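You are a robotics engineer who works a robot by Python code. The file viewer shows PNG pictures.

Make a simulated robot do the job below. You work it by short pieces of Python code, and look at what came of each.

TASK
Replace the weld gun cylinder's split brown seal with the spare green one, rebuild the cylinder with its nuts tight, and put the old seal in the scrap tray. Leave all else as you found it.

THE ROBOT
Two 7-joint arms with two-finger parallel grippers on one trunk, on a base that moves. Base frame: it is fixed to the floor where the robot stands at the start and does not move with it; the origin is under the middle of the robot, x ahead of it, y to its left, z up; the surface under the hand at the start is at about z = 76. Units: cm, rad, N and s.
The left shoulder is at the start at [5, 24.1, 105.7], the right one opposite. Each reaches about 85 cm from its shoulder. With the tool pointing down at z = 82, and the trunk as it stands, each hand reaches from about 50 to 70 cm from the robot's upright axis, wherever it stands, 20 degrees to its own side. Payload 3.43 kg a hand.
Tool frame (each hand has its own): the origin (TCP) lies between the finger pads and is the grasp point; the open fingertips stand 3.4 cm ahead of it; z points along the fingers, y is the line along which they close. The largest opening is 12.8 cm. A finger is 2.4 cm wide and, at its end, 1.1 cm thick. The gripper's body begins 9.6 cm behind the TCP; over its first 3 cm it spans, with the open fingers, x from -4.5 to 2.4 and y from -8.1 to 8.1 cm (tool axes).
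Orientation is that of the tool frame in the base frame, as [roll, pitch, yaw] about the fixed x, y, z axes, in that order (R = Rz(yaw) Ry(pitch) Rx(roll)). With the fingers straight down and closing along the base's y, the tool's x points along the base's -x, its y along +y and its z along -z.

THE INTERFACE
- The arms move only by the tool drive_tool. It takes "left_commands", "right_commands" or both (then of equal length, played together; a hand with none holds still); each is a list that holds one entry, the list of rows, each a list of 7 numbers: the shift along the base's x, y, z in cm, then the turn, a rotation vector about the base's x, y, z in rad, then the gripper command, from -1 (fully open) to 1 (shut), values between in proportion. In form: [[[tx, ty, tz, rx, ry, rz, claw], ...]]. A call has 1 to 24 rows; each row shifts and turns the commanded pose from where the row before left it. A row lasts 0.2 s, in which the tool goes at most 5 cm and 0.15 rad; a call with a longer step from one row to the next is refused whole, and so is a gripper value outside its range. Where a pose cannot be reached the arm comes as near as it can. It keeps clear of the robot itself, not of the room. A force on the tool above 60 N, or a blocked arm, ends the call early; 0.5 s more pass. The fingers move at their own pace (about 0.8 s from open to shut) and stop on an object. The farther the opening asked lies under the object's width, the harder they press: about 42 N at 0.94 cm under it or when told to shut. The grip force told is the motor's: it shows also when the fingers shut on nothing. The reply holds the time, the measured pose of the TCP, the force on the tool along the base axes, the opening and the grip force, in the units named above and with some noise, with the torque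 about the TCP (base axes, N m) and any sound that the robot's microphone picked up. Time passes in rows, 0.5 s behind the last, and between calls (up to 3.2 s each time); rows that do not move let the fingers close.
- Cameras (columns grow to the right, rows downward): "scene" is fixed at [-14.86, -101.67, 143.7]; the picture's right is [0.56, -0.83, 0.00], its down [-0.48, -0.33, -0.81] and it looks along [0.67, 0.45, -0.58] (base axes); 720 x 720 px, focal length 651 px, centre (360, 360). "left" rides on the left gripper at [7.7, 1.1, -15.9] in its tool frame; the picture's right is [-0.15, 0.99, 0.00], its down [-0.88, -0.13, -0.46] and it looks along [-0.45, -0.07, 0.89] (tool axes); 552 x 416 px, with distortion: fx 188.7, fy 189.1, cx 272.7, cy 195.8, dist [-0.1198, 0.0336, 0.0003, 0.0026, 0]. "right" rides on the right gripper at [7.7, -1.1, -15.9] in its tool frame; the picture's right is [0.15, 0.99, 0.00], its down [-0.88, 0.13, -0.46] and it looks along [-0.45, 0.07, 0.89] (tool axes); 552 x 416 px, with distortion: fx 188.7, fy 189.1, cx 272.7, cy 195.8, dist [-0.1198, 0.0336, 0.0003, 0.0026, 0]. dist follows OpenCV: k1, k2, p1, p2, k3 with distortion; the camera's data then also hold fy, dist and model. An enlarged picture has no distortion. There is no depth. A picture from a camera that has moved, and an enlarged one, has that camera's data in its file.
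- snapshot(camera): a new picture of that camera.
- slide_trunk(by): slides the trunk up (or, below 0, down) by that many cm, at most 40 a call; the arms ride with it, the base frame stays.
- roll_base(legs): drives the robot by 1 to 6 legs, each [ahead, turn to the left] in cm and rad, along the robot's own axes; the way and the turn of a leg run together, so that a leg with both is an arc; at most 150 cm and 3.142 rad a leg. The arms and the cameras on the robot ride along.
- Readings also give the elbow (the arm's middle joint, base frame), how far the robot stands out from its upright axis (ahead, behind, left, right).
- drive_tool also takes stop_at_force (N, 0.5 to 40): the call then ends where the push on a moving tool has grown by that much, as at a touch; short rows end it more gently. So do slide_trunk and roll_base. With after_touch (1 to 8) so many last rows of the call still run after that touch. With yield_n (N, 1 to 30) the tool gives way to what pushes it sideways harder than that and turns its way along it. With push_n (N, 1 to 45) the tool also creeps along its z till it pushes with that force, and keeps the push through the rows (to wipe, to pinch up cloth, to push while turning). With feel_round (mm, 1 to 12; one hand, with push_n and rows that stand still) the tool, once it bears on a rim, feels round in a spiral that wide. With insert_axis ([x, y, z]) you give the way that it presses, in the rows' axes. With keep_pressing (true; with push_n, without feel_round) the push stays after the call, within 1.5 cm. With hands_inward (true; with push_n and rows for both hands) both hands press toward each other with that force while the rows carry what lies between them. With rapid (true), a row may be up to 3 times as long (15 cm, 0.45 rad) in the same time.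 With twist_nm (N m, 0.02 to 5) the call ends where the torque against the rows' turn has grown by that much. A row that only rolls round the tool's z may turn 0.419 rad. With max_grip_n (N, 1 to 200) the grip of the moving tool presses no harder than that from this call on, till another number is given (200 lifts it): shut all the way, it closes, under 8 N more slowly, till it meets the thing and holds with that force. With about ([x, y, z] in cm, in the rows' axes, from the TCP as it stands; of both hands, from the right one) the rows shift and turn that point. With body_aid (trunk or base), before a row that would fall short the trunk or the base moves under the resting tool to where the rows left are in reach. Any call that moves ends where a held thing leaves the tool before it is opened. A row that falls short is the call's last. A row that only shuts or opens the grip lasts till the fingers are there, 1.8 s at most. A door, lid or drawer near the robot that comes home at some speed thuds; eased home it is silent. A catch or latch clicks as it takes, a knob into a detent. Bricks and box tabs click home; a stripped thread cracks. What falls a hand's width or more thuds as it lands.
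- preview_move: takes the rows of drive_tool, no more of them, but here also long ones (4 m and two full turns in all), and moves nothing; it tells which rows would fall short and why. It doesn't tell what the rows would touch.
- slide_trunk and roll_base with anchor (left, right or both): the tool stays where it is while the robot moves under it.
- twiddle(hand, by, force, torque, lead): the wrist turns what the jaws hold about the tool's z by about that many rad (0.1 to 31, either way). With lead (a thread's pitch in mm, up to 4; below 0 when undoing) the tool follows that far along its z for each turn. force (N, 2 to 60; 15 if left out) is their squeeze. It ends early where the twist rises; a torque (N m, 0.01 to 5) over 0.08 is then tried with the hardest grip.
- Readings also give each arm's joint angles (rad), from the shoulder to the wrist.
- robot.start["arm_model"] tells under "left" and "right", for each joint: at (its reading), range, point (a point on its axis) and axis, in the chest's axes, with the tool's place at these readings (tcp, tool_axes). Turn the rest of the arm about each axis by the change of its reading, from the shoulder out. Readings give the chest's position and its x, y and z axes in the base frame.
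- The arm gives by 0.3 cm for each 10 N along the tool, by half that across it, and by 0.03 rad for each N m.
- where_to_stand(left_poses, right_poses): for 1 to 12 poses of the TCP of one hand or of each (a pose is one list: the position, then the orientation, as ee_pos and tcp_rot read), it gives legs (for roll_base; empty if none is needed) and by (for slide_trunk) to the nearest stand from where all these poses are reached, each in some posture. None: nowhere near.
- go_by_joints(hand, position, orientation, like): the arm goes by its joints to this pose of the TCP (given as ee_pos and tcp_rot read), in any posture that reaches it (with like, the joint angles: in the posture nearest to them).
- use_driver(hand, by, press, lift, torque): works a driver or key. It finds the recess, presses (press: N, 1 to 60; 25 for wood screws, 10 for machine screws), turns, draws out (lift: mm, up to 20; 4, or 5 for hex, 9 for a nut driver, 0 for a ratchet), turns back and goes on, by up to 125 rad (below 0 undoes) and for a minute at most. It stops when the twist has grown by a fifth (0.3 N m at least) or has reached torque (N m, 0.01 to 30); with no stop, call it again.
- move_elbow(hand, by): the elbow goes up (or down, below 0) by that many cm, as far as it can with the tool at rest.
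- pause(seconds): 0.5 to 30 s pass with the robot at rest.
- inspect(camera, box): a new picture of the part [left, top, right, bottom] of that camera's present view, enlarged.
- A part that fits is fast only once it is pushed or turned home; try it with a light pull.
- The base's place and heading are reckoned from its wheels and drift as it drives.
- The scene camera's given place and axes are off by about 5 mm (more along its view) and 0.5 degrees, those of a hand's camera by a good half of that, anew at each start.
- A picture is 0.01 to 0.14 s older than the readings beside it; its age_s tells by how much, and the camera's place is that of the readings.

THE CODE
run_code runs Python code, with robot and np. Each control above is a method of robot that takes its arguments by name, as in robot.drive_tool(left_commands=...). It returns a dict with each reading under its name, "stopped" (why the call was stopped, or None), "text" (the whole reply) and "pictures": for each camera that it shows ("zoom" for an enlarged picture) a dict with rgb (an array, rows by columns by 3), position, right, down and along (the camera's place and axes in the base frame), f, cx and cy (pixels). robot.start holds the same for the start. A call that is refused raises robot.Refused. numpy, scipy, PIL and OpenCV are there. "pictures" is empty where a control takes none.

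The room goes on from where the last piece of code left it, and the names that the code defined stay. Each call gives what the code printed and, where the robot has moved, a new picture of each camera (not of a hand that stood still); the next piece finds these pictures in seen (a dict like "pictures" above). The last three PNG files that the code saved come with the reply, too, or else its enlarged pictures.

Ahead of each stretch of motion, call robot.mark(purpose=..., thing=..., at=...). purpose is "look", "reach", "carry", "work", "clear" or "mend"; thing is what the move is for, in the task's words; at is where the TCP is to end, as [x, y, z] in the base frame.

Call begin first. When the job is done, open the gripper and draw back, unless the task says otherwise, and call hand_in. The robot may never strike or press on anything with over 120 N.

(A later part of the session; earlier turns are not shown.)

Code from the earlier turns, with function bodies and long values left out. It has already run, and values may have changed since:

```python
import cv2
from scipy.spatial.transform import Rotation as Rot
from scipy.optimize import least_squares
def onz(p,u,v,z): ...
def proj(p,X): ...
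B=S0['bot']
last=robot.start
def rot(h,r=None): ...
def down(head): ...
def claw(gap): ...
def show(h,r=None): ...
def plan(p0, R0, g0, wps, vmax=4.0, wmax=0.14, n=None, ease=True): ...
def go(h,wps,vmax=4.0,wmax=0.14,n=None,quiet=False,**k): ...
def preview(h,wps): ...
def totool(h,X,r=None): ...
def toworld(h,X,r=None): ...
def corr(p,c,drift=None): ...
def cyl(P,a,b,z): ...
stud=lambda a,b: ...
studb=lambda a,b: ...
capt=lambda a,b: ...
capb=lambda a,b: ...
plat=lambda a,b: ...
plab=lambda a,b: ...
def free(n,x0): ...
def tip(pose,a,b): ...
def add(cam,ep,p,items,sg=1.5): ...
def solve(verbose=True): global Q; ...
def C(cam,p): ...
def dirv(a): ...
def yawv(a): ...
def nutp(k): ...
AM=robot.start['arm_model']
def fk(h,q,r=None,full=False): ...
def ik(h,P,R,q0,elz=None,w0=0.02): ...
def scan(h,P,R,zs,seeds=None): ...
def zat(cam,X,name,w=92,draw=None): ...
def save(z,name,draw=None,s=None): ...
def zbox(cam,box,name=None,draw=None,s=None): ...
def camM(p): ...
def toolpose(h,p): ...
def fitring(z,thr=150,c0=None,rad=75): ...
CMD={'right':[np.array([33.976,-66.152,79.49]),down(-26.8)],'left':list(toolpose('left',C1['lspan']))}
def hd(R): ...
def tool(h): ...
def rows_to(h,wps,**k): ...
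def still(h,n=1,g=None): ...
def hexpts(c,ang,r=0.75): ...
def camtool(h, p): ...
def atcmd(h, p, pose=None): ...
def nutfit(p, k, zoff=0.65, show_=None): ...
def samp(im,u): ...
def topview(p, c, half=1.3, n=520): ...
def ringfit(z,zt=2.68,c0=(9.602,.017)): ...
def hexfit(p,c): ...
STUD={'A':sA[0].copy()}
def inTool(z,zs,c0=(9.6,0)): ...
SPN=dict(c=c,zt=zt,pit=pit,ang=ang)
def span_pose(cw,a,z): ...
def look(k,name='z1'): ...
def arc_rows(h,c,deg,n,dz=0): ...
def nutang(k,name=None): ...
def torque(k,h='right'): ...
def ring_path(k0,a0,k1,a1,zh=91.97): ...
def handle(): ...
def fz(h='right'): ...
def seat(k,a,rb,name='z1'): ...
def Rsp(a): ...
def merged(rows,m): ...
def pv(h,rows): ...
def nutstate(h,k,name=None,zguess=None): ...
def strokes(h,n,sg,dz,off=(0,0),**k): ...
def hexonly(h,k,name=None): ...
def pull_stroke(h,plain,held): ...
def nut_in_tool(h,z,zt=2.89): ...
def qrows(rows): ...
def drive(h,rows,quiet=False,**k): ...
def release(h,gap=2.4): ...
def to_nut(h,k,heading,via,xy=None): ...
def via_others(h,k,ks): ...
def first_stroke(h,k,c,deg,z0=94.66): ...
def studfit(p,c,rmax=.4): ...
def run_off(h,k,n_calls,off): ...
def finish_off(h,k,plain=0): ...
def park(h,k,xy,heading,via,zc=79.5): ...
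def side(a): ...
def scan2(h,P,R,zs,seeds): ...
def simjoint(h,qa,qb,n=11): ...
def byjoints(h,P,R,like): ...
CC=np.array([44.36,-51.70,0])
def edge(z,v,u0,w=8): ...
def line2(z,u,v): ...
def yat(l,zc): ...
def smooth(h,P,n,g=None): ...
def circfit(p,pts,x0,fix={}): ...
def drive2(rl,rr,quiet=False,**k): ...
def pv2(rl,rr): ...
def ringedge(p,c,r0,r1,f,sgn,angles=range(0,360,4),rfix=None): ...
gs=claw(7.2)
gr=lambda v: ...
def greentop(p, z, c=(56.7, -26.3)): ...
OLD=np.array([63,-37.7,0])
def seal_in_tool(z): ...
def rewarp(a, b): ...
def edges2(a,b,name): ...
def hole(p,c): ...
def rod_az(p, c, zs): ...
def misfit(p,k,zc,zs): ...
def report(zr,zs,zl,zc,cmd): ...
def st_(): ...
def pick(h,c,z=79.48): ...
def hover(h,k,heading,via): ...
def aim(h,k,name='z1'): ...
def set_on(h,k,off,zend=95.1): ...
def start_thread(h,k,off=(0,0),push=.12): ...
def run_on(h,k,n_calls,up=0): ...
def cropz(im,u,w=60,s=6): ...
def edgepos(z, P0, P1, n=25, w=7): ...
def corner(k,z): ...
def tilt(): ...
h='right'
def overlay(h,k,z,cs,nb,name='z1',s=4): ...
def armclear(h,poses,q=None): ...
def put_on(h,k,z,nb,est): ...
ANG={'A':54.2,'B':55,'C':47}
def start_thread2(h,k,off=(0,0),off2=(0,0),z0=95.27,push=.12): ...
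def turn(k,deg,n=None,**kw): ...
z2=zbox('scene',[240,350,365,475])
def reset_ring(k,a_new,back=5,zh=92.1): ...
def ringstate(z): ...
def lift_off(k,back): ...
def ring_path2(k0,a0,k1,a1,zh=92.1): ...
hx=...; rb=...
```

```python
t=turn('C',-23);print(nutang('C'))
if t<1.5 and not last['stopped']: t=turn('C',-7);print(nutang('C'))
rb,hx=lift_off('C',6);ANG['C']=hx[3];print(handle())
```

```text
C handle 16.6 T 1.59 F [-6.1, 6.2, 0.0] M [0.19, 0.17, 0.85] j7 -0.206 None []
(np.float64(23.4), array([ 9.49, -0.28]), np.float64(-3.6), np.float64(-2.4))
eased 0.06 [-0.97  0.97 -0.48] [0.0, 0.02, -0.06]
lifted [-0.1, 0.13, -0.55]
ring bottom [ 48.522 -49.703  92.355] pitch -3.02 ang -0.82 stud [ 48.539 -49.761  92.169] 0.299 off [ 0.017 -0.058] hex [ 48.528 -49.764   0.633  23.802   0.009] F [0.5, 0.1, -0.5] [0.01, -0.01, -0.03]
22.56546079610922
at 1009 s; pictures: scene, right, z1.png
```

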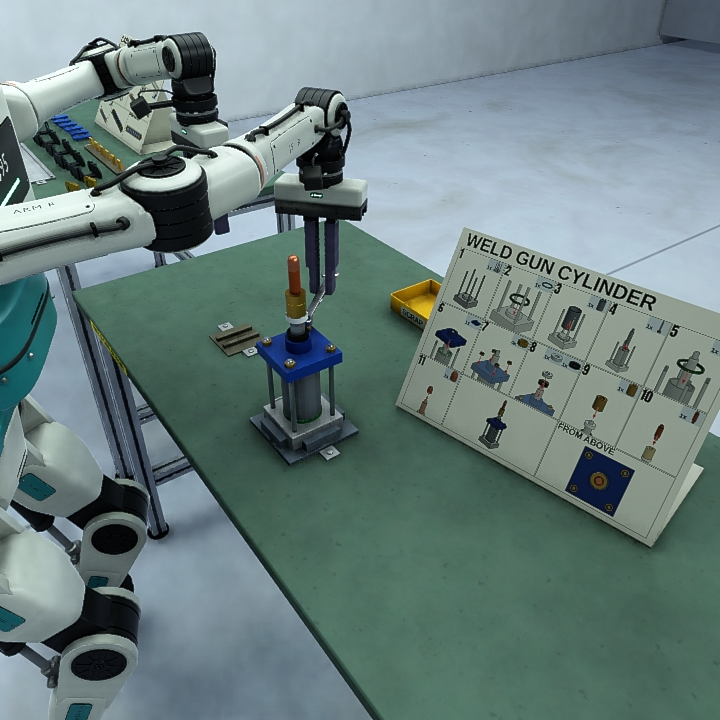

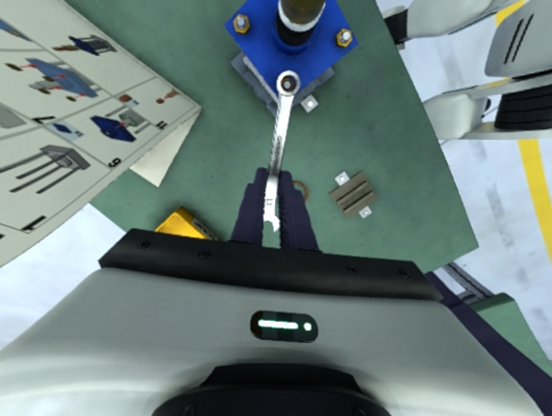

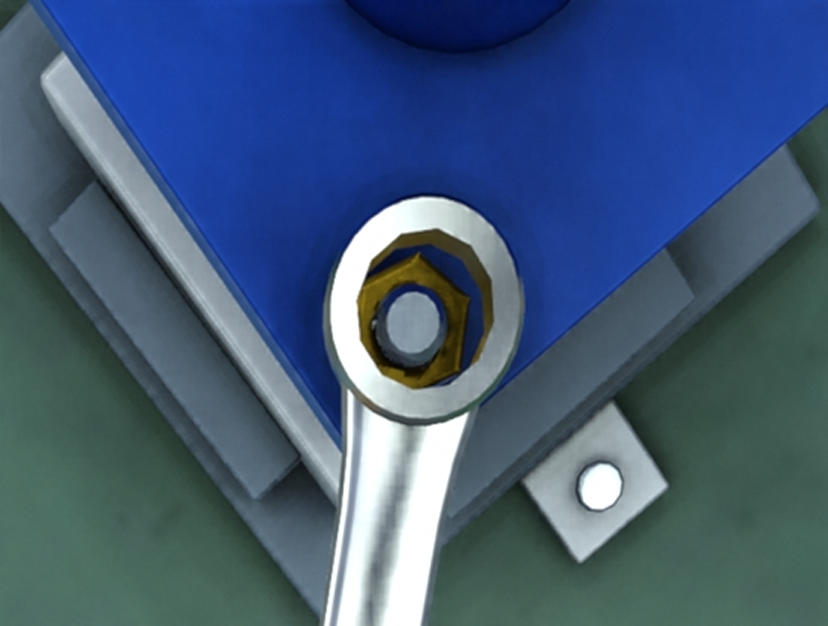

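```python
ps=C('scene',robot.snapshot(camera='scene')['pictures']['scene'])
bl=onz(ps,396,405,76);br=onz(ps,654,546,76);e1=(br-bl)/np.linalg.norm(br-bl)
def onplane(p,u,v,P0,n):
    a=onz(p,u,v,0);d=a-p['position'];return p['position']+d*((P0-p['position'])@n/(d@n))
tl=onplane(ps,465,228,bl,e1);e2=(tl-bl)/np.linalg.norm(tl-bl);nc=np.cross(e1,e2);print(bl,br,tl,nc)
def carddist(X):
    X=np.atleast_2d(X);d=X-bl;a=np.clip(d@e1,0,np.linalg.norm(br-bl));b=np.clip(d@e2,0,np.linalg.norm(tl-bl));return np.linalg.norm(d-a[:,None]*e1-b[:,None]*e2,axis=1).min()
SPP=np.array([[x,y,3.1] for x in(-7.2,-5,0,4,8,9.5,10.6) for y in(-1.3,1.3)])
HANDP=np.array([(a,b,c) for a in(-1.2,1.2) for b in(-3.5,3.5) for c in(3.4,-3,-9)]+[(a,b,c) for a in(-2.4,0,2.4) for b in(-8.1,-4,0,4,8.1) for c in(-9.6,-14.5)]+[(-4.5,0,-10),(-4.5,0,-14),(10,-1,-17),(8,-1,-15),(8,-1,-19)],float)
def roddist(X):
    d=np.hypot(*(X[:,:2]-CC[:2]).T);r=np.where(X[:,2]<93.6,1.9,1.5);return np.where(X[:,2]<106,d-r,np.hypot(d,X[:,2]-105.5)).min()
def check(h,rows,every=2):
    P,R=CMD[h][0].copy(),CMD[h][1];out=[]
    for i,r_ in enumerate(rows):
        P=P+r_[:3];R=Rot.from_rotvec(r_[3:6])*R;S=P+R.apply(SPP);Hn=P+R.apply(HANDP)
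        out.append([i,*P.round(1),round((hd(R)-180)%360),round(carddist(S),1),round(carddist(Hn),1),round(roddist(S),1),round(roddist(Hn),1),round(S[:,2].min(),1)])
    for o in out[::every]: print([float(x) for x in o])
STUD['D']=np.array([46.28,-55.9,Q['zs']])
a0=handle()
w=[(*span_pose([48.3,-49.2],a0-5,93.4),None),(*span_pose([47.3,-46.8],-22,93.5),None),(*span_pose([48.2,-48.5],-50,93.5),None),(*span_pose([48.8,-52.5],-68,93.5),None),(*span_pose(STUD['D'],-73,92.9),None)]
rows=rows_to(h,w,vmax=2.6,wmax=.145)+plan(w[-1][0],w[-1][1],1,[(*span_pose(STUD['D'],-73,92.1),None)],vmax=.45,ease=False)+still(h,3)
check(h,rows,1);print(pv(h,rows));RD=rows
armclear(h,[span_pose(STUD['D'],a,91.35) for a in(-73,-100,-130,-150,-156)])
```

```text
[ 57.182 -60.67   76.   ] [  51.785 -102.779   76.   ] [ 72.53  -62.637 101.853] [-0.851  0.109  0.514]
[0.0, 57.5, -46.3, 96.7, 18.0, 16.2, 14.1, 1.9, 9.6, 93.2]
[1.0, 57.3, -47.2, 96.9, 9.0, 14.8, 13.5, 1.4, 9.4, 93.4]
[2.0, 57.0, -48.0, 96.9, 1.0, 13.0, 13.0, 1.4, 9.1, 93.4]
[3.0, 56.7, -48.9, 96.9, 353.0, 11.3, 12.7, 1.7, 9.0, 93.5]
[4.0, 56.4, -49.7, 97.0, 345.0, 9.8, 12.6, 2.3, 8.4, 93.5]
[5.0, 56.1, -50.7, 97.0, 336.0, 8.6, 12.6, 2.9, 7.8, 93.5]
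[6.0, 55.6, -52.3, 97.0, 328.0, 7.4, 12.6, 2.6, 7.2, 93.5]
[7.0, 55.0, -53.9, 97.0, 320.0, 7.0, 12.8, 2.4, 6.9, 93.5]
[8.0, 54.5, -55.5, 97.0, 312.0, 6.7, 11.5, 2.3, 6.8, 93.5]
[9.0, 53.7, -57.7, 97.0, 304.0, 7.5, 10.3, 1.7, 7.3, 93.5]
[10.0, 52.8, -60.1, 97.0, 296.0, 8.6, 9.8, 1.2, 8.4, 93.5]
[11.0, 51.6, -62.3, 96.8, 290.0, 9.8, 10.5, 1.0, 8.8, 93.4]
[12.0, 49.8, -64.2, 96.5, 287.0, 11.1, 11.5, 1.3, 9.1, 93.1]
[13.0, 49.0, -65.1, 96.4, 286.0, 11.7, 12.1, 2.0, 9.4, 92.9]
[14.0, 49.0, -65.1, 96.0, 286.0, 11.5, 11.9, 1.6, 9.2, 92.5]
[15.0, 49.0, -65.1, 95.6, 286.0, 11.3, 11.7, 1.6, 8.9, 92.1]
[16.0, 49.0, -65.1, 95.6, 286.0, 11.3, 11.7, 1.6, 8.9, 92.1]
[17.0, 49.0, -65.1, 95.6, 286.0, 11.3, 11.7, 1.6, 8.9, 92.1]
[18.0, 49.0, -65.1, 95.6, 286.0, 11.3, 11.7, 1.6, 8.9, 92.1]
every row is in reach
True
[ 49.  -65.1  94.8] err 0.0 j [ 1.56  0.2  -1.42  0.78  1.51 -1.69  1.1 ] el [ 20.4 -58.7 115.7] wr [ 49.3 -66.3 118.4] forearm-electrode 17.7
[ 44.5 -65.4  94.8] err 0.0 j [ 1.53  0.41 -1.4   1.11  1.52 -1.69  1.69] el [ 14.7 -62.2 114.8] wr [ 44.3 -66.6 118.4] forearm-electrode 19.4
[ 40.  -63.2  94.8] err 0.0 j [ 1.5   0.59 -1.37  1.44  1.53 -1.68  2.36] el [  9.4 -64.2 114.1] wr [ 39.2 -64.1 118.4] forearm-electrode 18.7
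[ 37.9 -60.6  94.8] err 0.0 j [ 1.48  0.66 -1.36  1.63  1.53 -1.68  2.82] el [  7.3 -64.7 113.7] wr [ 36.8 -61.2 118.4] forearm-electrode 17.7
[ 37.4 -59.7  94.8] err 0.0 j [ 1.48  0.67 -1.36  1.68  1.52 -1.68  2.96] el [  7.  -64.8 113.7] wr [ 36.3 -60.2 118.4] forearm-electrode 17.4
at 1009 s; pictures: scene
```

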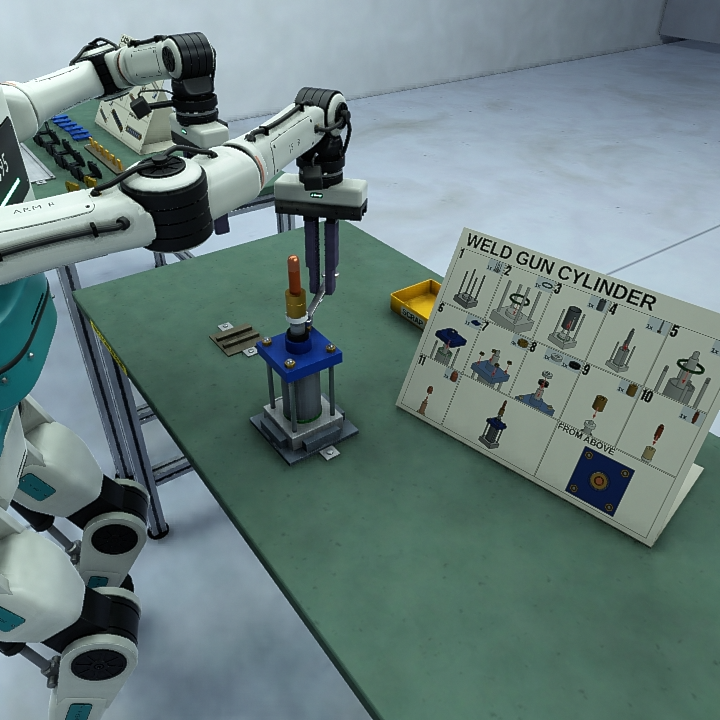

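```python
robot.mark(purpose='carry',thing='spanner to nut D',at=list(span_pose(STUD['D'],-73,92.1)[0]))
drive(h,RD);z,rb,hx=look('D')
```

```text
t=1013.0 right p=[ 49.02 -65.3   95.51] head=106.2 z=[-0.014  0.052 -0.999] F=[0.5, -0.2, -1.3] M=[0.0, 0.02, -0.05] gap=1.32 g=41.7 j=[ 1.56  0.19 -1.4   0.77  1.49 -1.7   1.1 ] el=[20.31, -58.47, 115.96] stop=None
   cmd [ 48.99  -65.14   95.579] 106.17 cam [ 48.92  -65.32   95.516] 106.35 meanF [-0.31, -0.2, -0.56]
ring bottom [ 46.288 -55.886  91.996] pitch -3.62 ang -1.02 stud [ 46.239 -55.765  92.169] 0.304 off [-0.049  0.121] hex [ 46.251 -55.775   0.626  46.402   0.011] F [0.5, -0.2, -1.3] [0.0, 0.02, -0.05]
at 1013 s; pictures: scene, right, z1.png
```

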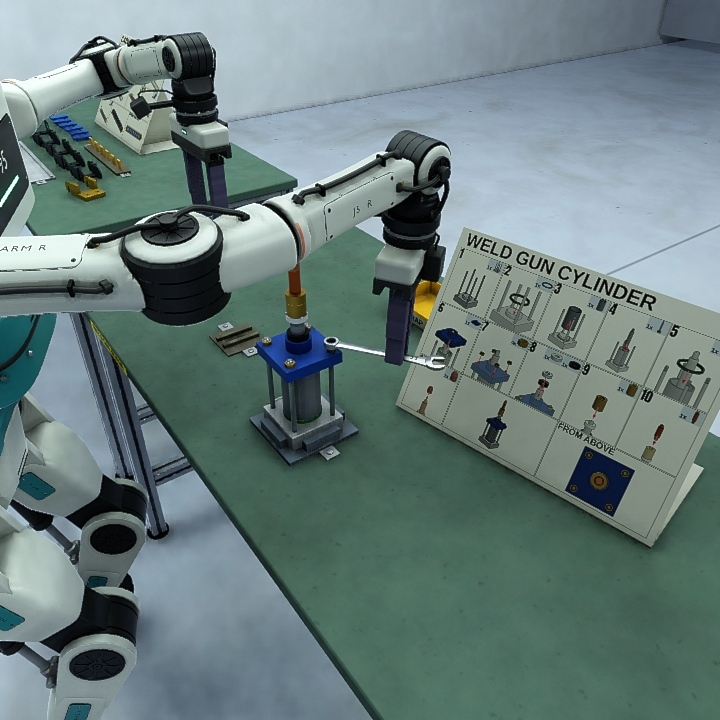

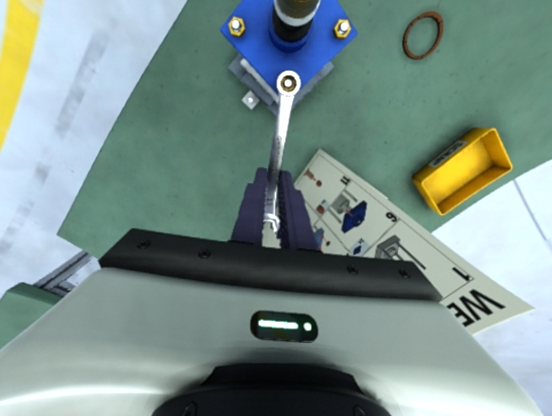

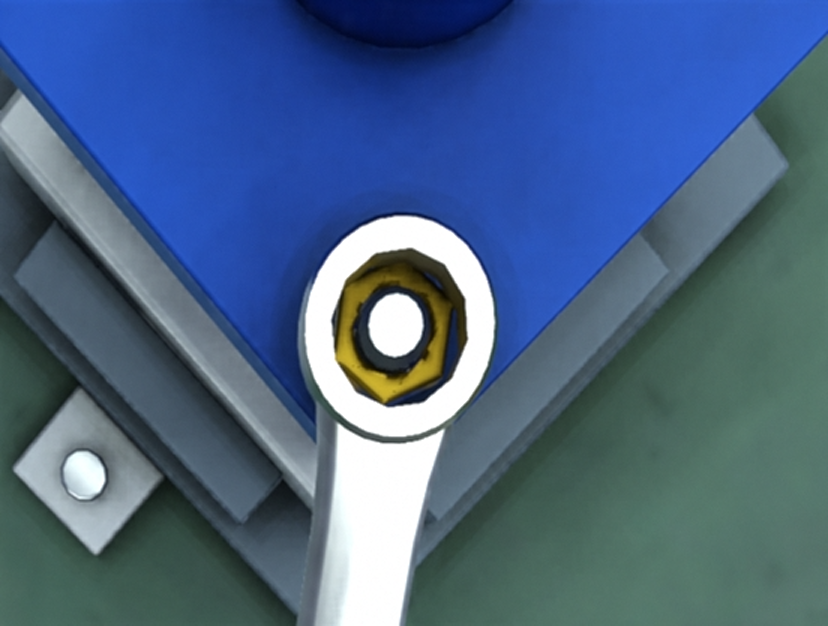

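```python
TR=atcmd(h,zbox('right',[400,110,540,216],'z2'));OS=atcmd(h,zbox('right',[378,0,470,69],None))
robot.mark(purpose='work',thing='tighten nut D with the spanner',at=list(span_pose(STUD['D'],-152,91.35)[0]))
if seat('D',-73.3,rb):
    t=turn('D',-18);print(nutang('D'))
    t=turn('D',-45,n=9);print(nutang('D','z1'))
```

```text
ring bottom [ 46.252 -55.782  91.796] pitch -3.38 ang -0.93 stud [ 46.21  -55.817  92.169] 0.303 off [-0.041 -0.034] hex [ 46.219 -55.797   0.618  47.442   0.008] F [0.3, 0.0, -1.1] [-0.02, 0.0, 0.02]
   fz -0.7
ring bottom [ 46.249 -55.777  91.399] pitch -3.24 ang -0.71 stud [ 46.232 -55.801  92.169] 0.303 off [-0.018 -0.024] hex [ 46.238 -55.801   0.615  47.762   0.006] F [-0.1, -1.0, 0.3] [0.0, -0.02, 0.09]
seated True None 0.5
D handle 268.4 T 0.7 F [2.3, -1.7, 1.6] M [-0.04, -0.17, 0.47] j7 1.478 None []
(np.float64(33.1), array([ 9.47, -0.14]), np.float64(-3.0), np.float64(-1.8))
D handle 223.4 T 1.67 F [8.2, -7.6, 1.0] M [-0.28, -0.32, 0.59] j7 2.482 None []
(np.float64(49.3), array([ 9.47, -0.2 ]), np.float64(-4.3), np.float64(-1.7))
at 1019 s; pictures: scene, right, z2.png, z1.png
```

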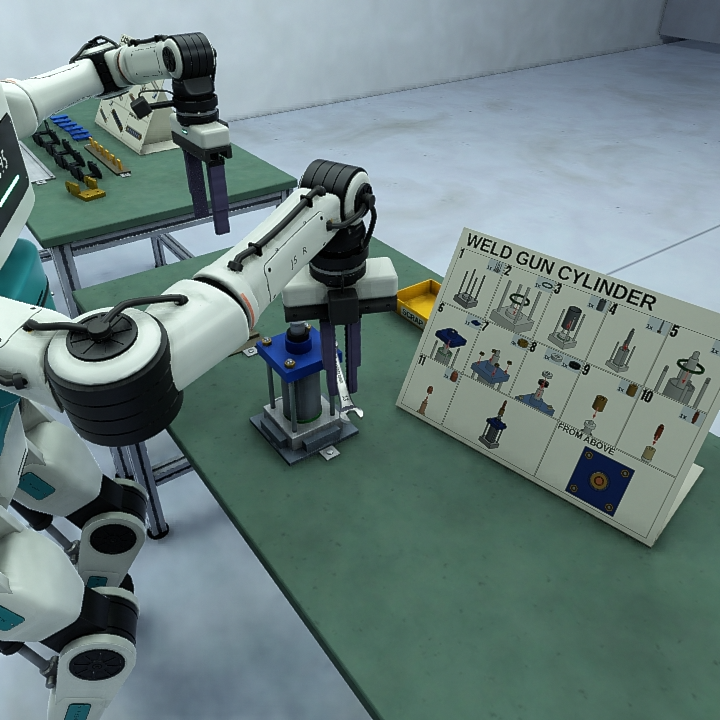

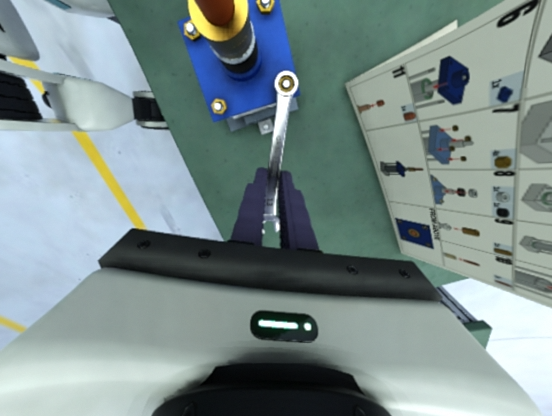

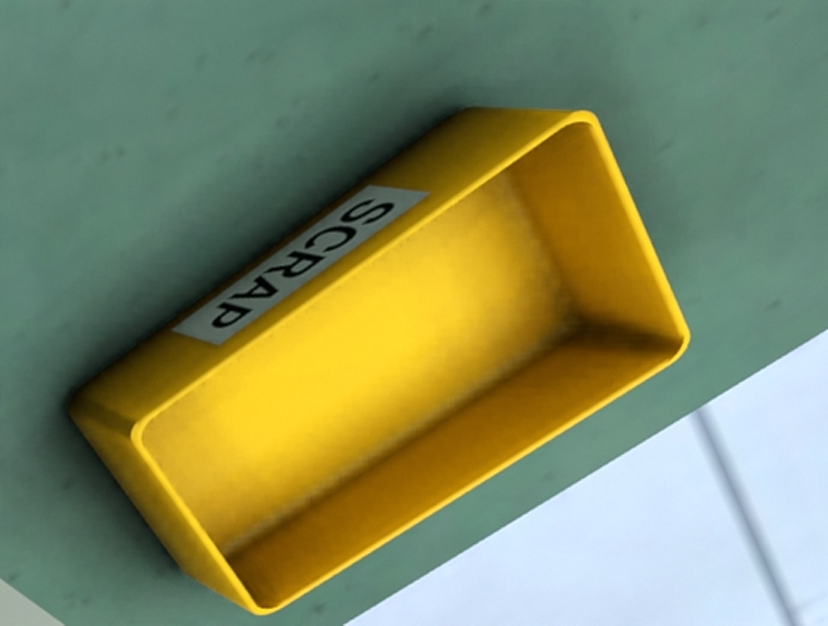

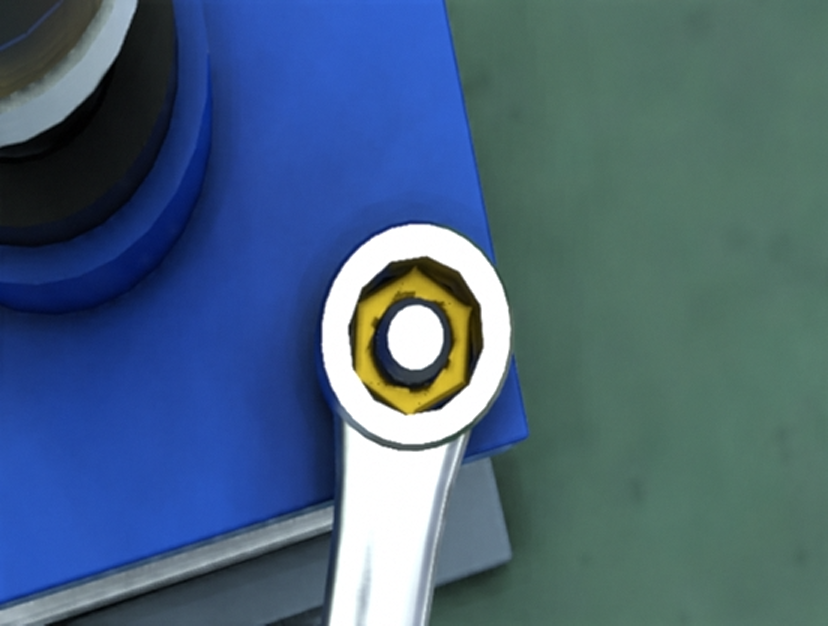

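```python
rb,hx=lift_off('D',5.8);ANG['D']=hx[3];a0=handle();print(a0,SPN)
RING0=np.array([42.63,-70.31]);aE=153.2
Pe,Re=span_pose(RING0,aE,77.5);print(Pe)
P0=CMD[h][0]
w=[(P0+[-.4,-.5,1.2],None,None),([34.5,-67.5,97],Rsp(a0+12),None),([32.5,-68.5,96.5],Rsp(a0+90),None),([32,-68.5,94],Rsp(a0+170),None),([33,-67.5,89],Rsp(a0+240),None),(span_pose(RING0,aE,80.5)[0],Re,None),(Pe,Re,None)]
rows=rows_to(h,w,vmax=2.6,wmax=.145)
def cyldist(X):
    c,s=np.cos(Q['yaw']),np.sin(Q['yaw']);d=X[:,:2]-CC[:2];a=np.abs(d@[c,s]);b=np.abs(d@[-s,c]);hw=np.where(X[:,2]<80.5,6.2,4.5)
    return np.linalg.norm(np.c_[np.maximum(a-hw,0),np.maximum(b-hw,0),np.maximum(X[:,2]-92.2,0)],axis=1).min()
P,R=CMD[h][0].copy(),CMD[h][1]
for i,r_ in enumerate(rows):
    P=P+r_[:3];R=Rot.from_rotvec(r_[3:6])*R;S=P+R.apply(SPP);Hn=P+R.apply(HANDP)
    if i%3==0 or i<5: print(i,P.round(1),round((hd(R)-180)%360),round(cyldist(S),1),round(cyldist(Hn),1),round(roddist(S),1),round(roddist(Hn),1),round(carddist(np.vstack([S,Hn])),1))
print(len(rows),pv(h,rows));RB=rows
```

```text
eased 0.03 [ 1.91  0.04 -0.88] [-0.04, 0.02, -0.11]
lifted [0.08, -0.11, -0.51]
ring bottom [ 46.334 -55.824  92.244] pitch -4.17 ang -0.66 stud [ 46.255 -55.822  92.169] 0.301 off [-0.079  0.002] hex [ 46.272 -55.817   0.622  50.31    0.011] F [-0.4, 0.6, -0.8] [-0.01, 0.0, 0.01]
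229.1325100114841 {'c': array([ 9.47, -0.01]), 'zt': np.float64(3.377580810388295), 'pit': np.float64(-0.07272876694194962), 'ang': np.float64(-0.6568514006635865)}
[ 34.026 -65.851  80.98 ]
0 [ 39.6 -63.5  97. ] 228 2.2 5.8 1.7 9.1 18.3
1 [ 37.5 -65.1  97. ] 233 2.4 8.2 2.7 10.6 20.3
2 [ 35.5 -66.7  97. ] 238 3.1 10.8 5.2 12.6 22.5
3 [ 34.4 -67.6  97. ] 245 3.8 12.4 6.4 13.8 24.3
4 [ 34.2 -67.7  96.9] 253 3.9 12.4 6.8 14.5 24.7
6 [ 33.8 -67.9  96.8] 270 4.9 11.9 9.2 14.5 25.0
9 [ 33.1 -68.2  96.7] 294 9.6 11.4 14.3 12.5 24.3
12 [ 32.5 -68.5  96.5] 319 13.5 11.6 17.4 11.9 23.2
15 [ 32.3 -68.5  95.7] 344 13.6 11.8 16.3 10.5 22.5
18 [ 32.2 -68.5  94.9] 9 11.0 12.1 13.6 11.8 22.2
21 [ 32.  -68.5  94.1] 34 9.1 13.2 12.0 14.5 22.8
24 [ 32.3 -68.2  92.6] 59 8.1 14.2 11.5 13.8 23.6
27 [ 32.6 -67.9  90.8] 83 7.7 12.6 11.6 12.5 22.9
30 [ 33.  -67.5  89. ] 108 8.9 9.2 13.2 9.6 20.3
33 [ 33.6 -66.6  86.2] 133 10.7 5.7 14.9 8.4 15.6
36 [ 34.  -65.9  82.3] 153 9.3 4.2 14.2 7.4 12.4
every row is in reach
38 True
at 1021 s; pictures: scene, right, z1.png
```

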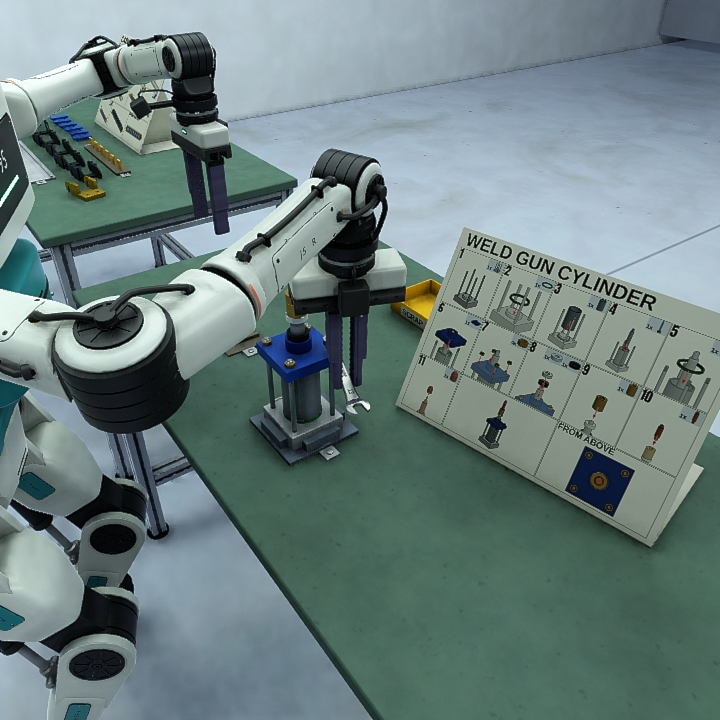

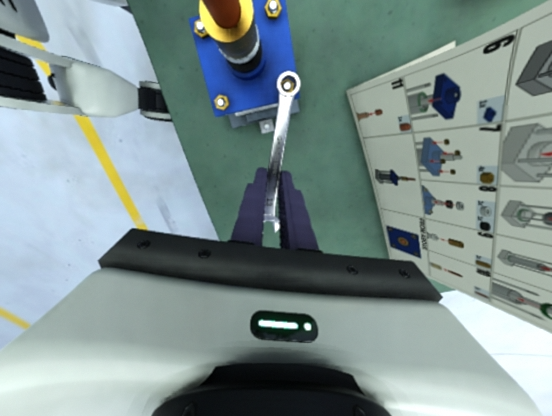

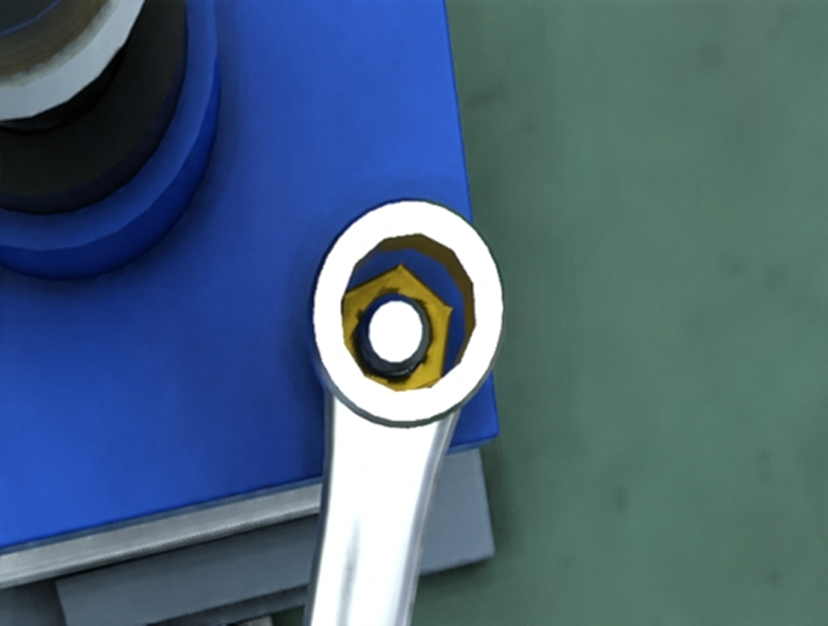

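```python
zn=zbox('scene',[240,350,365,475])
def shift(a,b,box,m=6):
    x0,y0,x1,y1=box;f=lambda z:cv2.GaussianBlur(z['rgb'].astype(np.float32).mean(2),(0,0),1)
    A,Bb=f(a)[y0:y1,x0:x1],f(b)[y0:y1,x0:x1];W=np.eye(2,3,dtype=np.float32)
    cc,W=cv2.findTransformECC(A,Bb,W,cv2.MOTION_TRANSLATION,(3,200,1e-6));return W[:,2].round(2),round(cc,3)
for nm,ref in(('t952',z2),('start',B)):
    print(nm,'cap corner A',shift(ref,zn,(245,125,310,215)),'base corner A',shift(ref,zn,(270,445,345,560)),'stud A top',shift(ref,zn,(272,40,308,70)),'seal',shift(ref,zn,(335,385,400,440)))
save(zn,'z1',s=1.4)
```

```text
t952 cap corner A (array([-4.55,  1.6 ], dtype=float32), 0.955) base corner A (array([-3.82,  1.18], dtype=float32), 0.995) stud A top (array([-4.19,  0.21], dtype=float32), 0.739) seal (array([-3.45,  2.44], dtype=float32), 0.952)
start cap corner A (array([-4.72, -1.23], dtype=float32), 0.905) base corner A (array([-3.5 , -0.44], dtype=float32), 0.988) stud A top (array([-3.14, -0.29], dtype=float32), 0.975) seal (array([-1.9 , -0.07], dtype=float32), 0.992)
at 1021 s; pictures: z1.png
```

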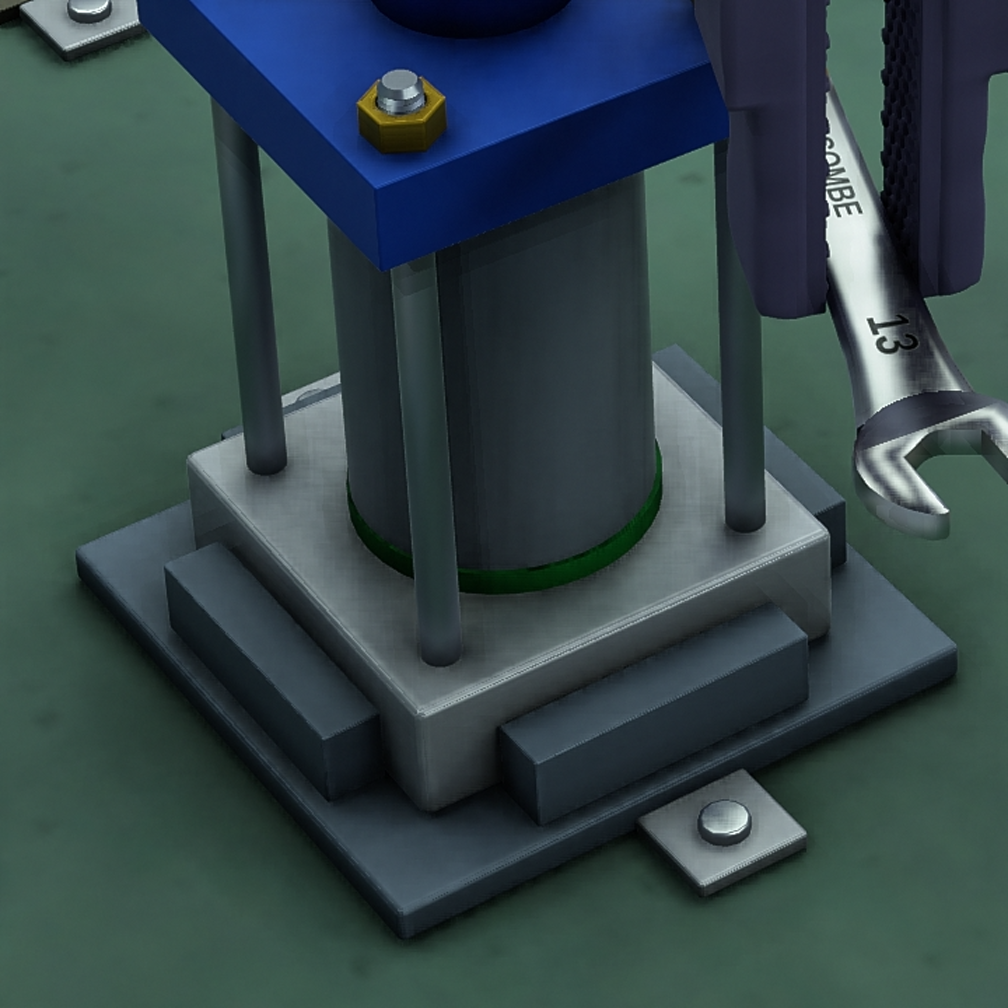

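```python
robot.mark(purpose='carry',thing='spanner back to its place',at=[Pe[0],Pe[1],79.48])
drive(h,RB)
if not last['stopped']:
    z=zat(h,np.r_[RING0,78.3],'z1');c,zt,pit,ang=ringstate(z);SPN.update(c=c,zt=zt,pit=pit,ang=ang);print(SPN)
    P1,R1=span_pose(RING0,aE,76.5);print(P1)
    drive(h,rows_to(h,[(P1,R1,None)],n=2,ease=False),quiet=True)
    drive(h,[[0,0,-.14,0,0,0,1]]*5+still(h,1),stop_at_force=3)
```

```text
t=1029.0 right p=[ 33.91 -65.86  80.86] head=-27.6 z=[ 0.068 -0.033 -0.997] F=[-0.8, 0.0, -1.4] M=[0.02, 0.03, 0.01] gap=1.34 g=41.7 j=[ 1.3   0.79 -1.56  1.6   1.34 -1.34 -2.6 ] el=[2.74, -64.49, 109.9] stop=None
   cmd [ 34.03  -65.85   80.979] -27.45 cam [ 33.951 -65.818  80.782] -27.5 meanF None
{'c': array([ 9.455, -0.01 ]), 'zt': np.float64(3.309165118147849), 'pit': np.float64(-0.06558504091882142), 'ang': np.float64(-0.7531653433111174)}
[ 34.069 -65.854  79.982]
t=1031.6 right p=[ 34.04 -65.9   79.49] head=-27.6 z=[ 0.057 -0.037 -0.998] F=[-0.8, -0.2, 0.4] M=[0.0, 0.11, 0.01] gap=1.34 g=42.5 j=[ 1.28  0.77 -1.56  1.57  1.32 -1.32 -2.6 ] el=[3.41, -64.38, 109.02] stop=stopped in row 6 (right hand): the force on the tool changed by as much as was asked; the commanded pose now lies on the row's line, as far along as the tool got
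   cmd [ 34.07  -65.85   79.493] -27.57 cam [ 34.211 -65.947  79.498] -27.5 meanF None
at 1032 s; pictures: scene, right, z1.png
```

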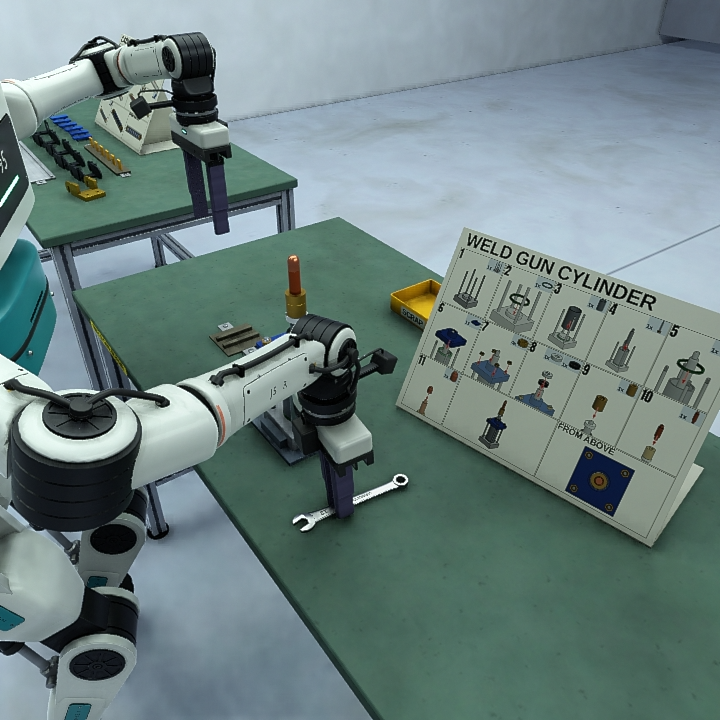

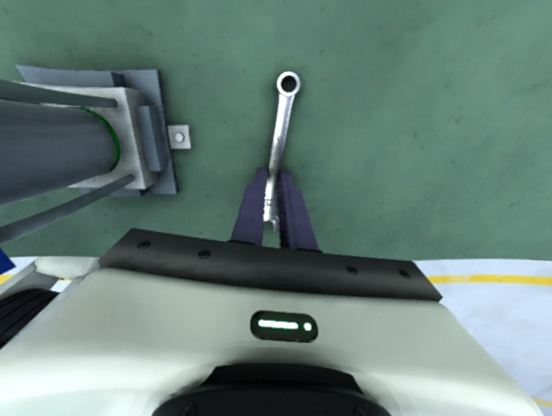

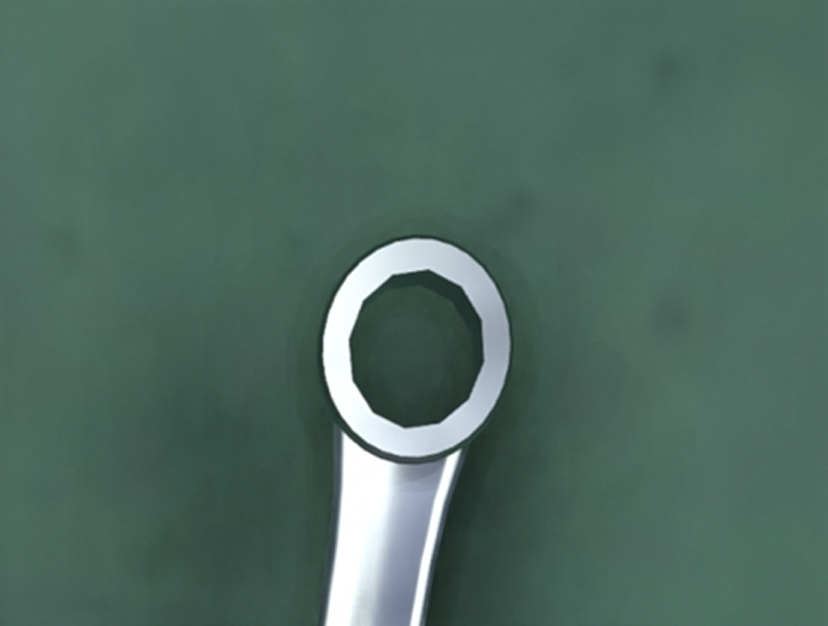

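```python
zt_=zbox('scene',[360,245,480,365],'z1')
pr=C('right',TR)
f=lambda u,v:((u+.5)/1.5-.5,(v+.5)/1.5-.5)
b1_=onz(pr,*f(468,107),76);b2_=onz(pr,*f(72,410),76);print('bottom near corners',b1_,b2_)
for zz_ in(79,79.5,80,80.5):
    print(zz_,[onz(pr,*f(*u),zz_).round(1)[:2] for u in((588,113),(133,432),(262,613),(689,343))])
print(OLD)
zl=zat('left',[63,-37.7,76.2],'z2');save(OS,'z3')
```

```text
bottom near corners [ 82.441 -43.568  76.   ] [ 77.925 -57.431  76.   ]
79 [array([ 82.9, -43.4]), array([ 77.8, -57.3]), array([ 87.7, -60.8]), array([ 92.6, -46.9])]
79.5 [array([ 82.3, -43.6]), array([ 77.3, -57.3]), array([ 87. , -60.8]), array([ 91.9, -47.1])]
80 [array([ 81.8, -43.9]), array([ 76.8, -57.3]), array([ 86.4, -60.7]), array([ 91.2, -47.3])]
80.5 [array([ 81.2, -44.1]), array([ 76.3, -57.3]), array([ 85.8, -60.7]), array([ 90.5, -47.5])]
[ 63.  -37.7   0. ]
at 1032 s; pictures: z1.png, z2.png, z3.png
```

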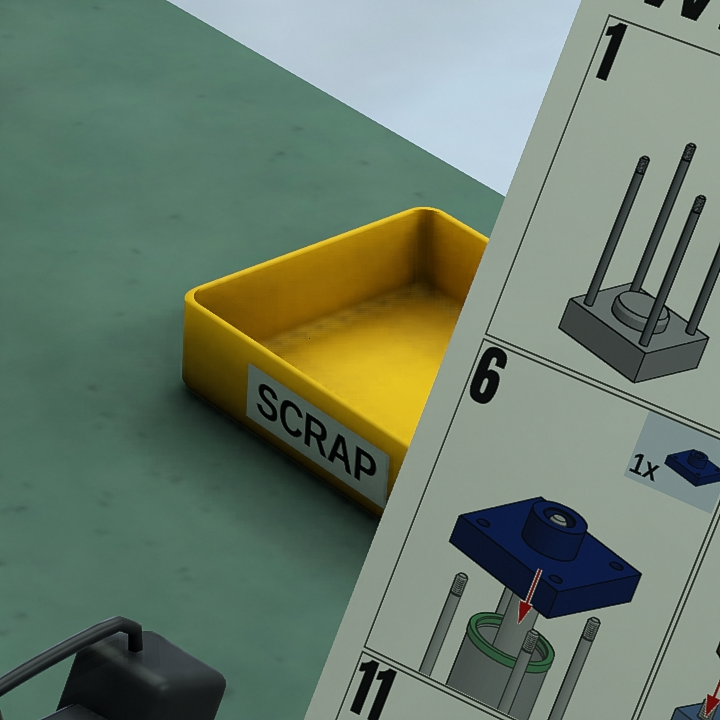

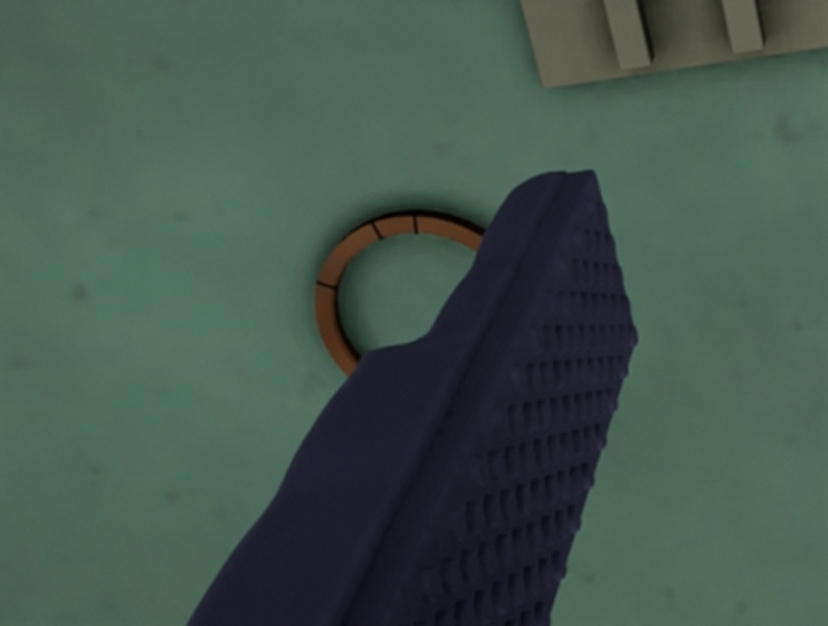

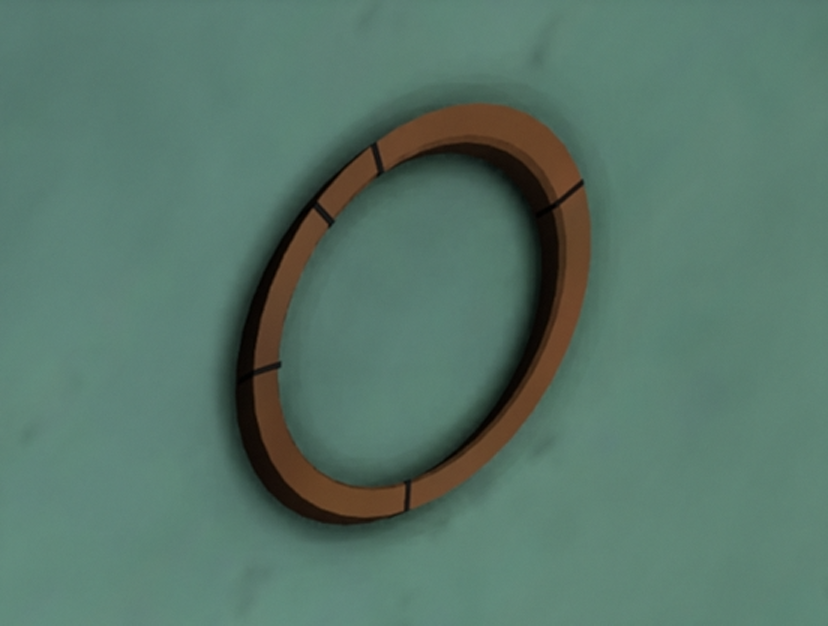

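```python
TRAY=np.array([84.7,-52.2,76.2])
ps=C('scene',zt_);print([onz(ps,u,v,79.45).round(1) for u,v in((186,294),(425,208))],onz(ps,184,388,76).round(1))
def lean(hd_,t): return down(hd_)*Rot.from_euler('y',-np.radians(t))
print(lean(160,30).as_matrix().round(2))
ql=np.array(last['left_joint angles']);print(ql,last['left_ee_pos'],last['chest position'],np.round(AM['left']['range'],2).tolist())
for hd_ in(160,152):
  for t in(20,25,30,35,40):
    R=lean(hd_,t);c=TRAY+1.0*dirv(70)+[0,0,1.0];P=c-R.apply([0,0,3.2]);q,e,el=ik('left',P,R,ql)
    rows=plan(*CMD['left'],gs,[([72,-42,90],lean(hd_,t*.6),None),(P+[0,0,6],R,None),(P,R,None)])
    print(hd_,t,P.round(1),round(e,2),q.round(2),robot.preview_move(left_commands=[merged(rows,1)])['text'][:230])
```

```text
[array([ 82.4, -43.8,  79.4]), array([ 92. , -47.4,  79.4])] [ 82.2 -44.   76. ]
[[-0.81  0.34  0.47]
 [ 0.3   0.94 -0.17]
 [-0.5   0.   -0.87]]
[ 1.642  1.075 -1.374  2.119  1.738 -1.772  1.485] [58.95, -20.98, 100.27] [14.26, -13.59, 115.92] [[-1.15, 2.97], [-0.4, 2.57], [-2.57, 2.57], [0.03, 2.51], [-2.86, 2.86], [-2.01, 2.01], [-3.0, 3.0]]
160 20 [ 84.  -50.9  80.2] 3.53 [ 1.34 -0.02 -1.43  0.13  1.18 -1.01  0.65] left hand would fall short: row 11, 12, 13 (row 11: joint 4 at its end (1 is at the shoulder); short by 0.7 cm and 0.0 rad; no clear posture reaches the last pose from here; it does with the base 10.0 cm ahead and 0.0 to the left;
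160 25 [ 83.8 -50.8  80.1] 2.2 [ 1.32 -0.04 -1.4   0.13  1.07 -0.96  0.71] left hand would fall short: row 11, 12 (row 11: the arm is stretched; short by 1.9 cm and 0.017 rad; no clear posture reaches the last pose from here; it does with the base 10.0 cm ahead and 0.0 to the left; it does with the tool 
160 30 [ 83.5 -50.7  80. ] 0.97 [ 1.3  -0.05 -1.43  0.13  1.01 -0.9   0.78] left hand would fall short: row 12, 13 (row 12: the arm is stretched; short by 2.4 cm and 0.0 rad; the last pose is in reach with the trunk moved by -5.0 cm; with body_aid the robot looks for a place from which the rows are in rea
160 35 [ 83.3 -50.6  79.8] 0.0 [ 1.32 -0.   -1.8   0.27  1.21 -0.85  0.97] every row is in reach
160 40 [ 83.1 -50.6  79.7] 0.0 [ 1.33  0.1  -1.84  0.54  1.   -0.85  1.24] every row is in reach
152 20 [ 84.1 -50.7  80.2] 3.11 [ 1.34 -0.   -1.36  0.13  1.17 -0.99  0.48] left hand would fall short: row 12, 13 (row 12: the arm is stretched; short by 3.5 cm and 0.035 rad; no clear posture reaches the last pose from here; it does with the base 10.0 cm ahead and 0.0 to the left; with body_aid the robo
152 25 [ 83.8 -50.6  80.1] 1.65 [ 1.32 -0.02 -1.41  0.13  1.15 -0.93  0.52] left hand would fall short: row 11, 12, 13 (row 11: the arm is stretched; short by 1.0 cm and 0.017 rad; no clear posture reaches the last pose from here; it does with the base 10.0 cm ahead and 0.0 to the left; it does with the t
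152 30 [ 83.6 -50.5  80. ] 0.29 [ 1.31 -0.03 -1.5   0.13  1.17 -0.86  0.58] left hand would fall short: row 13 (row 13: the arm is stretched; short by 0.8 cm and 0.0 rad; the last pose is in reach with the trunk moved by -5.0 cm; with body_aid the robot looks for a place from which the rows are in reach)
152 35 [ 83.4 -50.4  79.8] 0.0 [ 1.33  0.14 -1.77  0.51  1.15 -0.82  0.93] every row is in reach
152 40 [ 83.2 -50.3  79.7] 0.0 [ 1.33  0.21 -1.8   0.68  0.96 -0.79  1.15] every row is in reach
at 1032 s; pictures: scene
```

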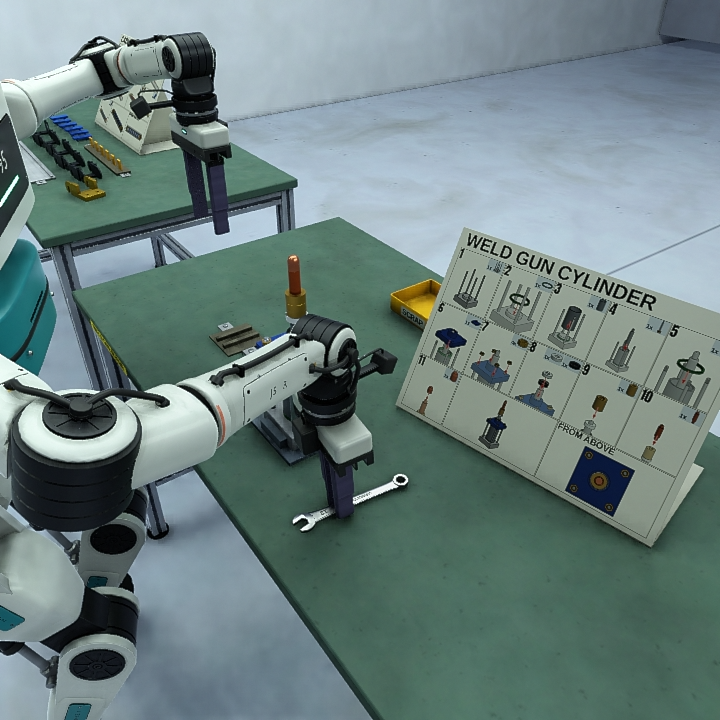

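```python
def brownfit(p,c,z=76.38):
    im=p['rgb'].astype(float);t=np.arange(2.3,3.6,.01);X=[]
    for a in np.radians(np.arange(0,360,4)):
        P=np.c_[c[0]+t*np.cos(a),c[1]+t*np.sin(a),np.full(len(t),z)];u=proj(p,P)
        if u.min()<1 or u[:,0].max()>im.shape[1]-2 or u[:,1].max()>im.shape[0]-2: continue
        v=samp(im,u);s=v[:,0]-v[:,1]
        if s.max()>20: i=np.where(s>s.max()/2)[0];X.append(P[(i[0]+i[-1])//2,:2])
    X=np.array(X);r=least_squares(lambda x:np.hypot(*(X-x[:2]).T)-x[2],[*c[:2],2.75],loss='cauchy',f_scale=.03);return r.x,len(X),np.median(np.abs(r.fun))
print(brownfit(C('right',OS),OLD))
robot.mark(purpose='clear',thing='spanner',at=[26,-70,98])
drive('right',[[0,0,0,0,0,0,claw(3.0)]],quiet=True)
Pr,Rr=CMD['right']
rr=[[0,0,1.0,0,0,0,claw(3)]]+plan(Pr+[0,0,1],Rr,claw(3),[([Pr[0]-.3,Pr[1]-.3,85],None,None),([29,-69,94],down(-28),claw(7)),([26,-70,98],None,-1)],vmax=3.2)
rl=rows_to('left',[([62.5,-35.5,89],None,None),([63,-37.7,84],None,None),([63,-37.7,81],None,None)],vmax=3.4)+still('left',2)
robot.mark(purpose='reach',thing='old brown seal',at=[63,-37.7,79.45])
if pv2(rl,rr):
    drive2(rl,rr)
    z=zat('left',[63,-37.7,76.3],'z1');print(brownfit(C('left',atcmd('left',z,CMD['left'])),OLD))
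```

```text
(array([ 62.906, -37.599,   2.741]), 87, np.float64(0.005313358362307508))
every row is in reach
t=1034.7 left p=[ 62.97 -37.71  81.1 ] head=160.0 z=[-0.003 -0.003 -1.   ] F=[0.2, -0.3, 0.0] M=[0.01, -0.05, 0.02] gap=7.16 g=0.0 j=[ 1.33  0.55 -1.57  1.43  1.38 -1.42  1.31] el=[63.77, -8.01, 109.78] stop=None
   cmd [ 62.996 -37.705  81.   ] [0.38, -0.41, 0.19]
t=1034.7 right p=[ 26.06 -69.97  97.92] head=-27.9 z=[ 0.001 -0.002 -1.   ] F=[0.6, 0.0, 1.0] M=[0.03, 0.03, -0.01] gap=12.8 g=0.0 j=[ 1.57  1.   -1.4   1.68  1.59 -1.74 -2.75] el=[-2.98, -65.12, 116.3] stop=None
   cmd [ 26.    -70.     98.003] [-0.52, -0.09, -0.04]
(array([ 62.933, -37.739,   2.721]), 85, np.float64(0.00542299333833185))
at 1035 s; pictures: scene, right, left, z1.png
```

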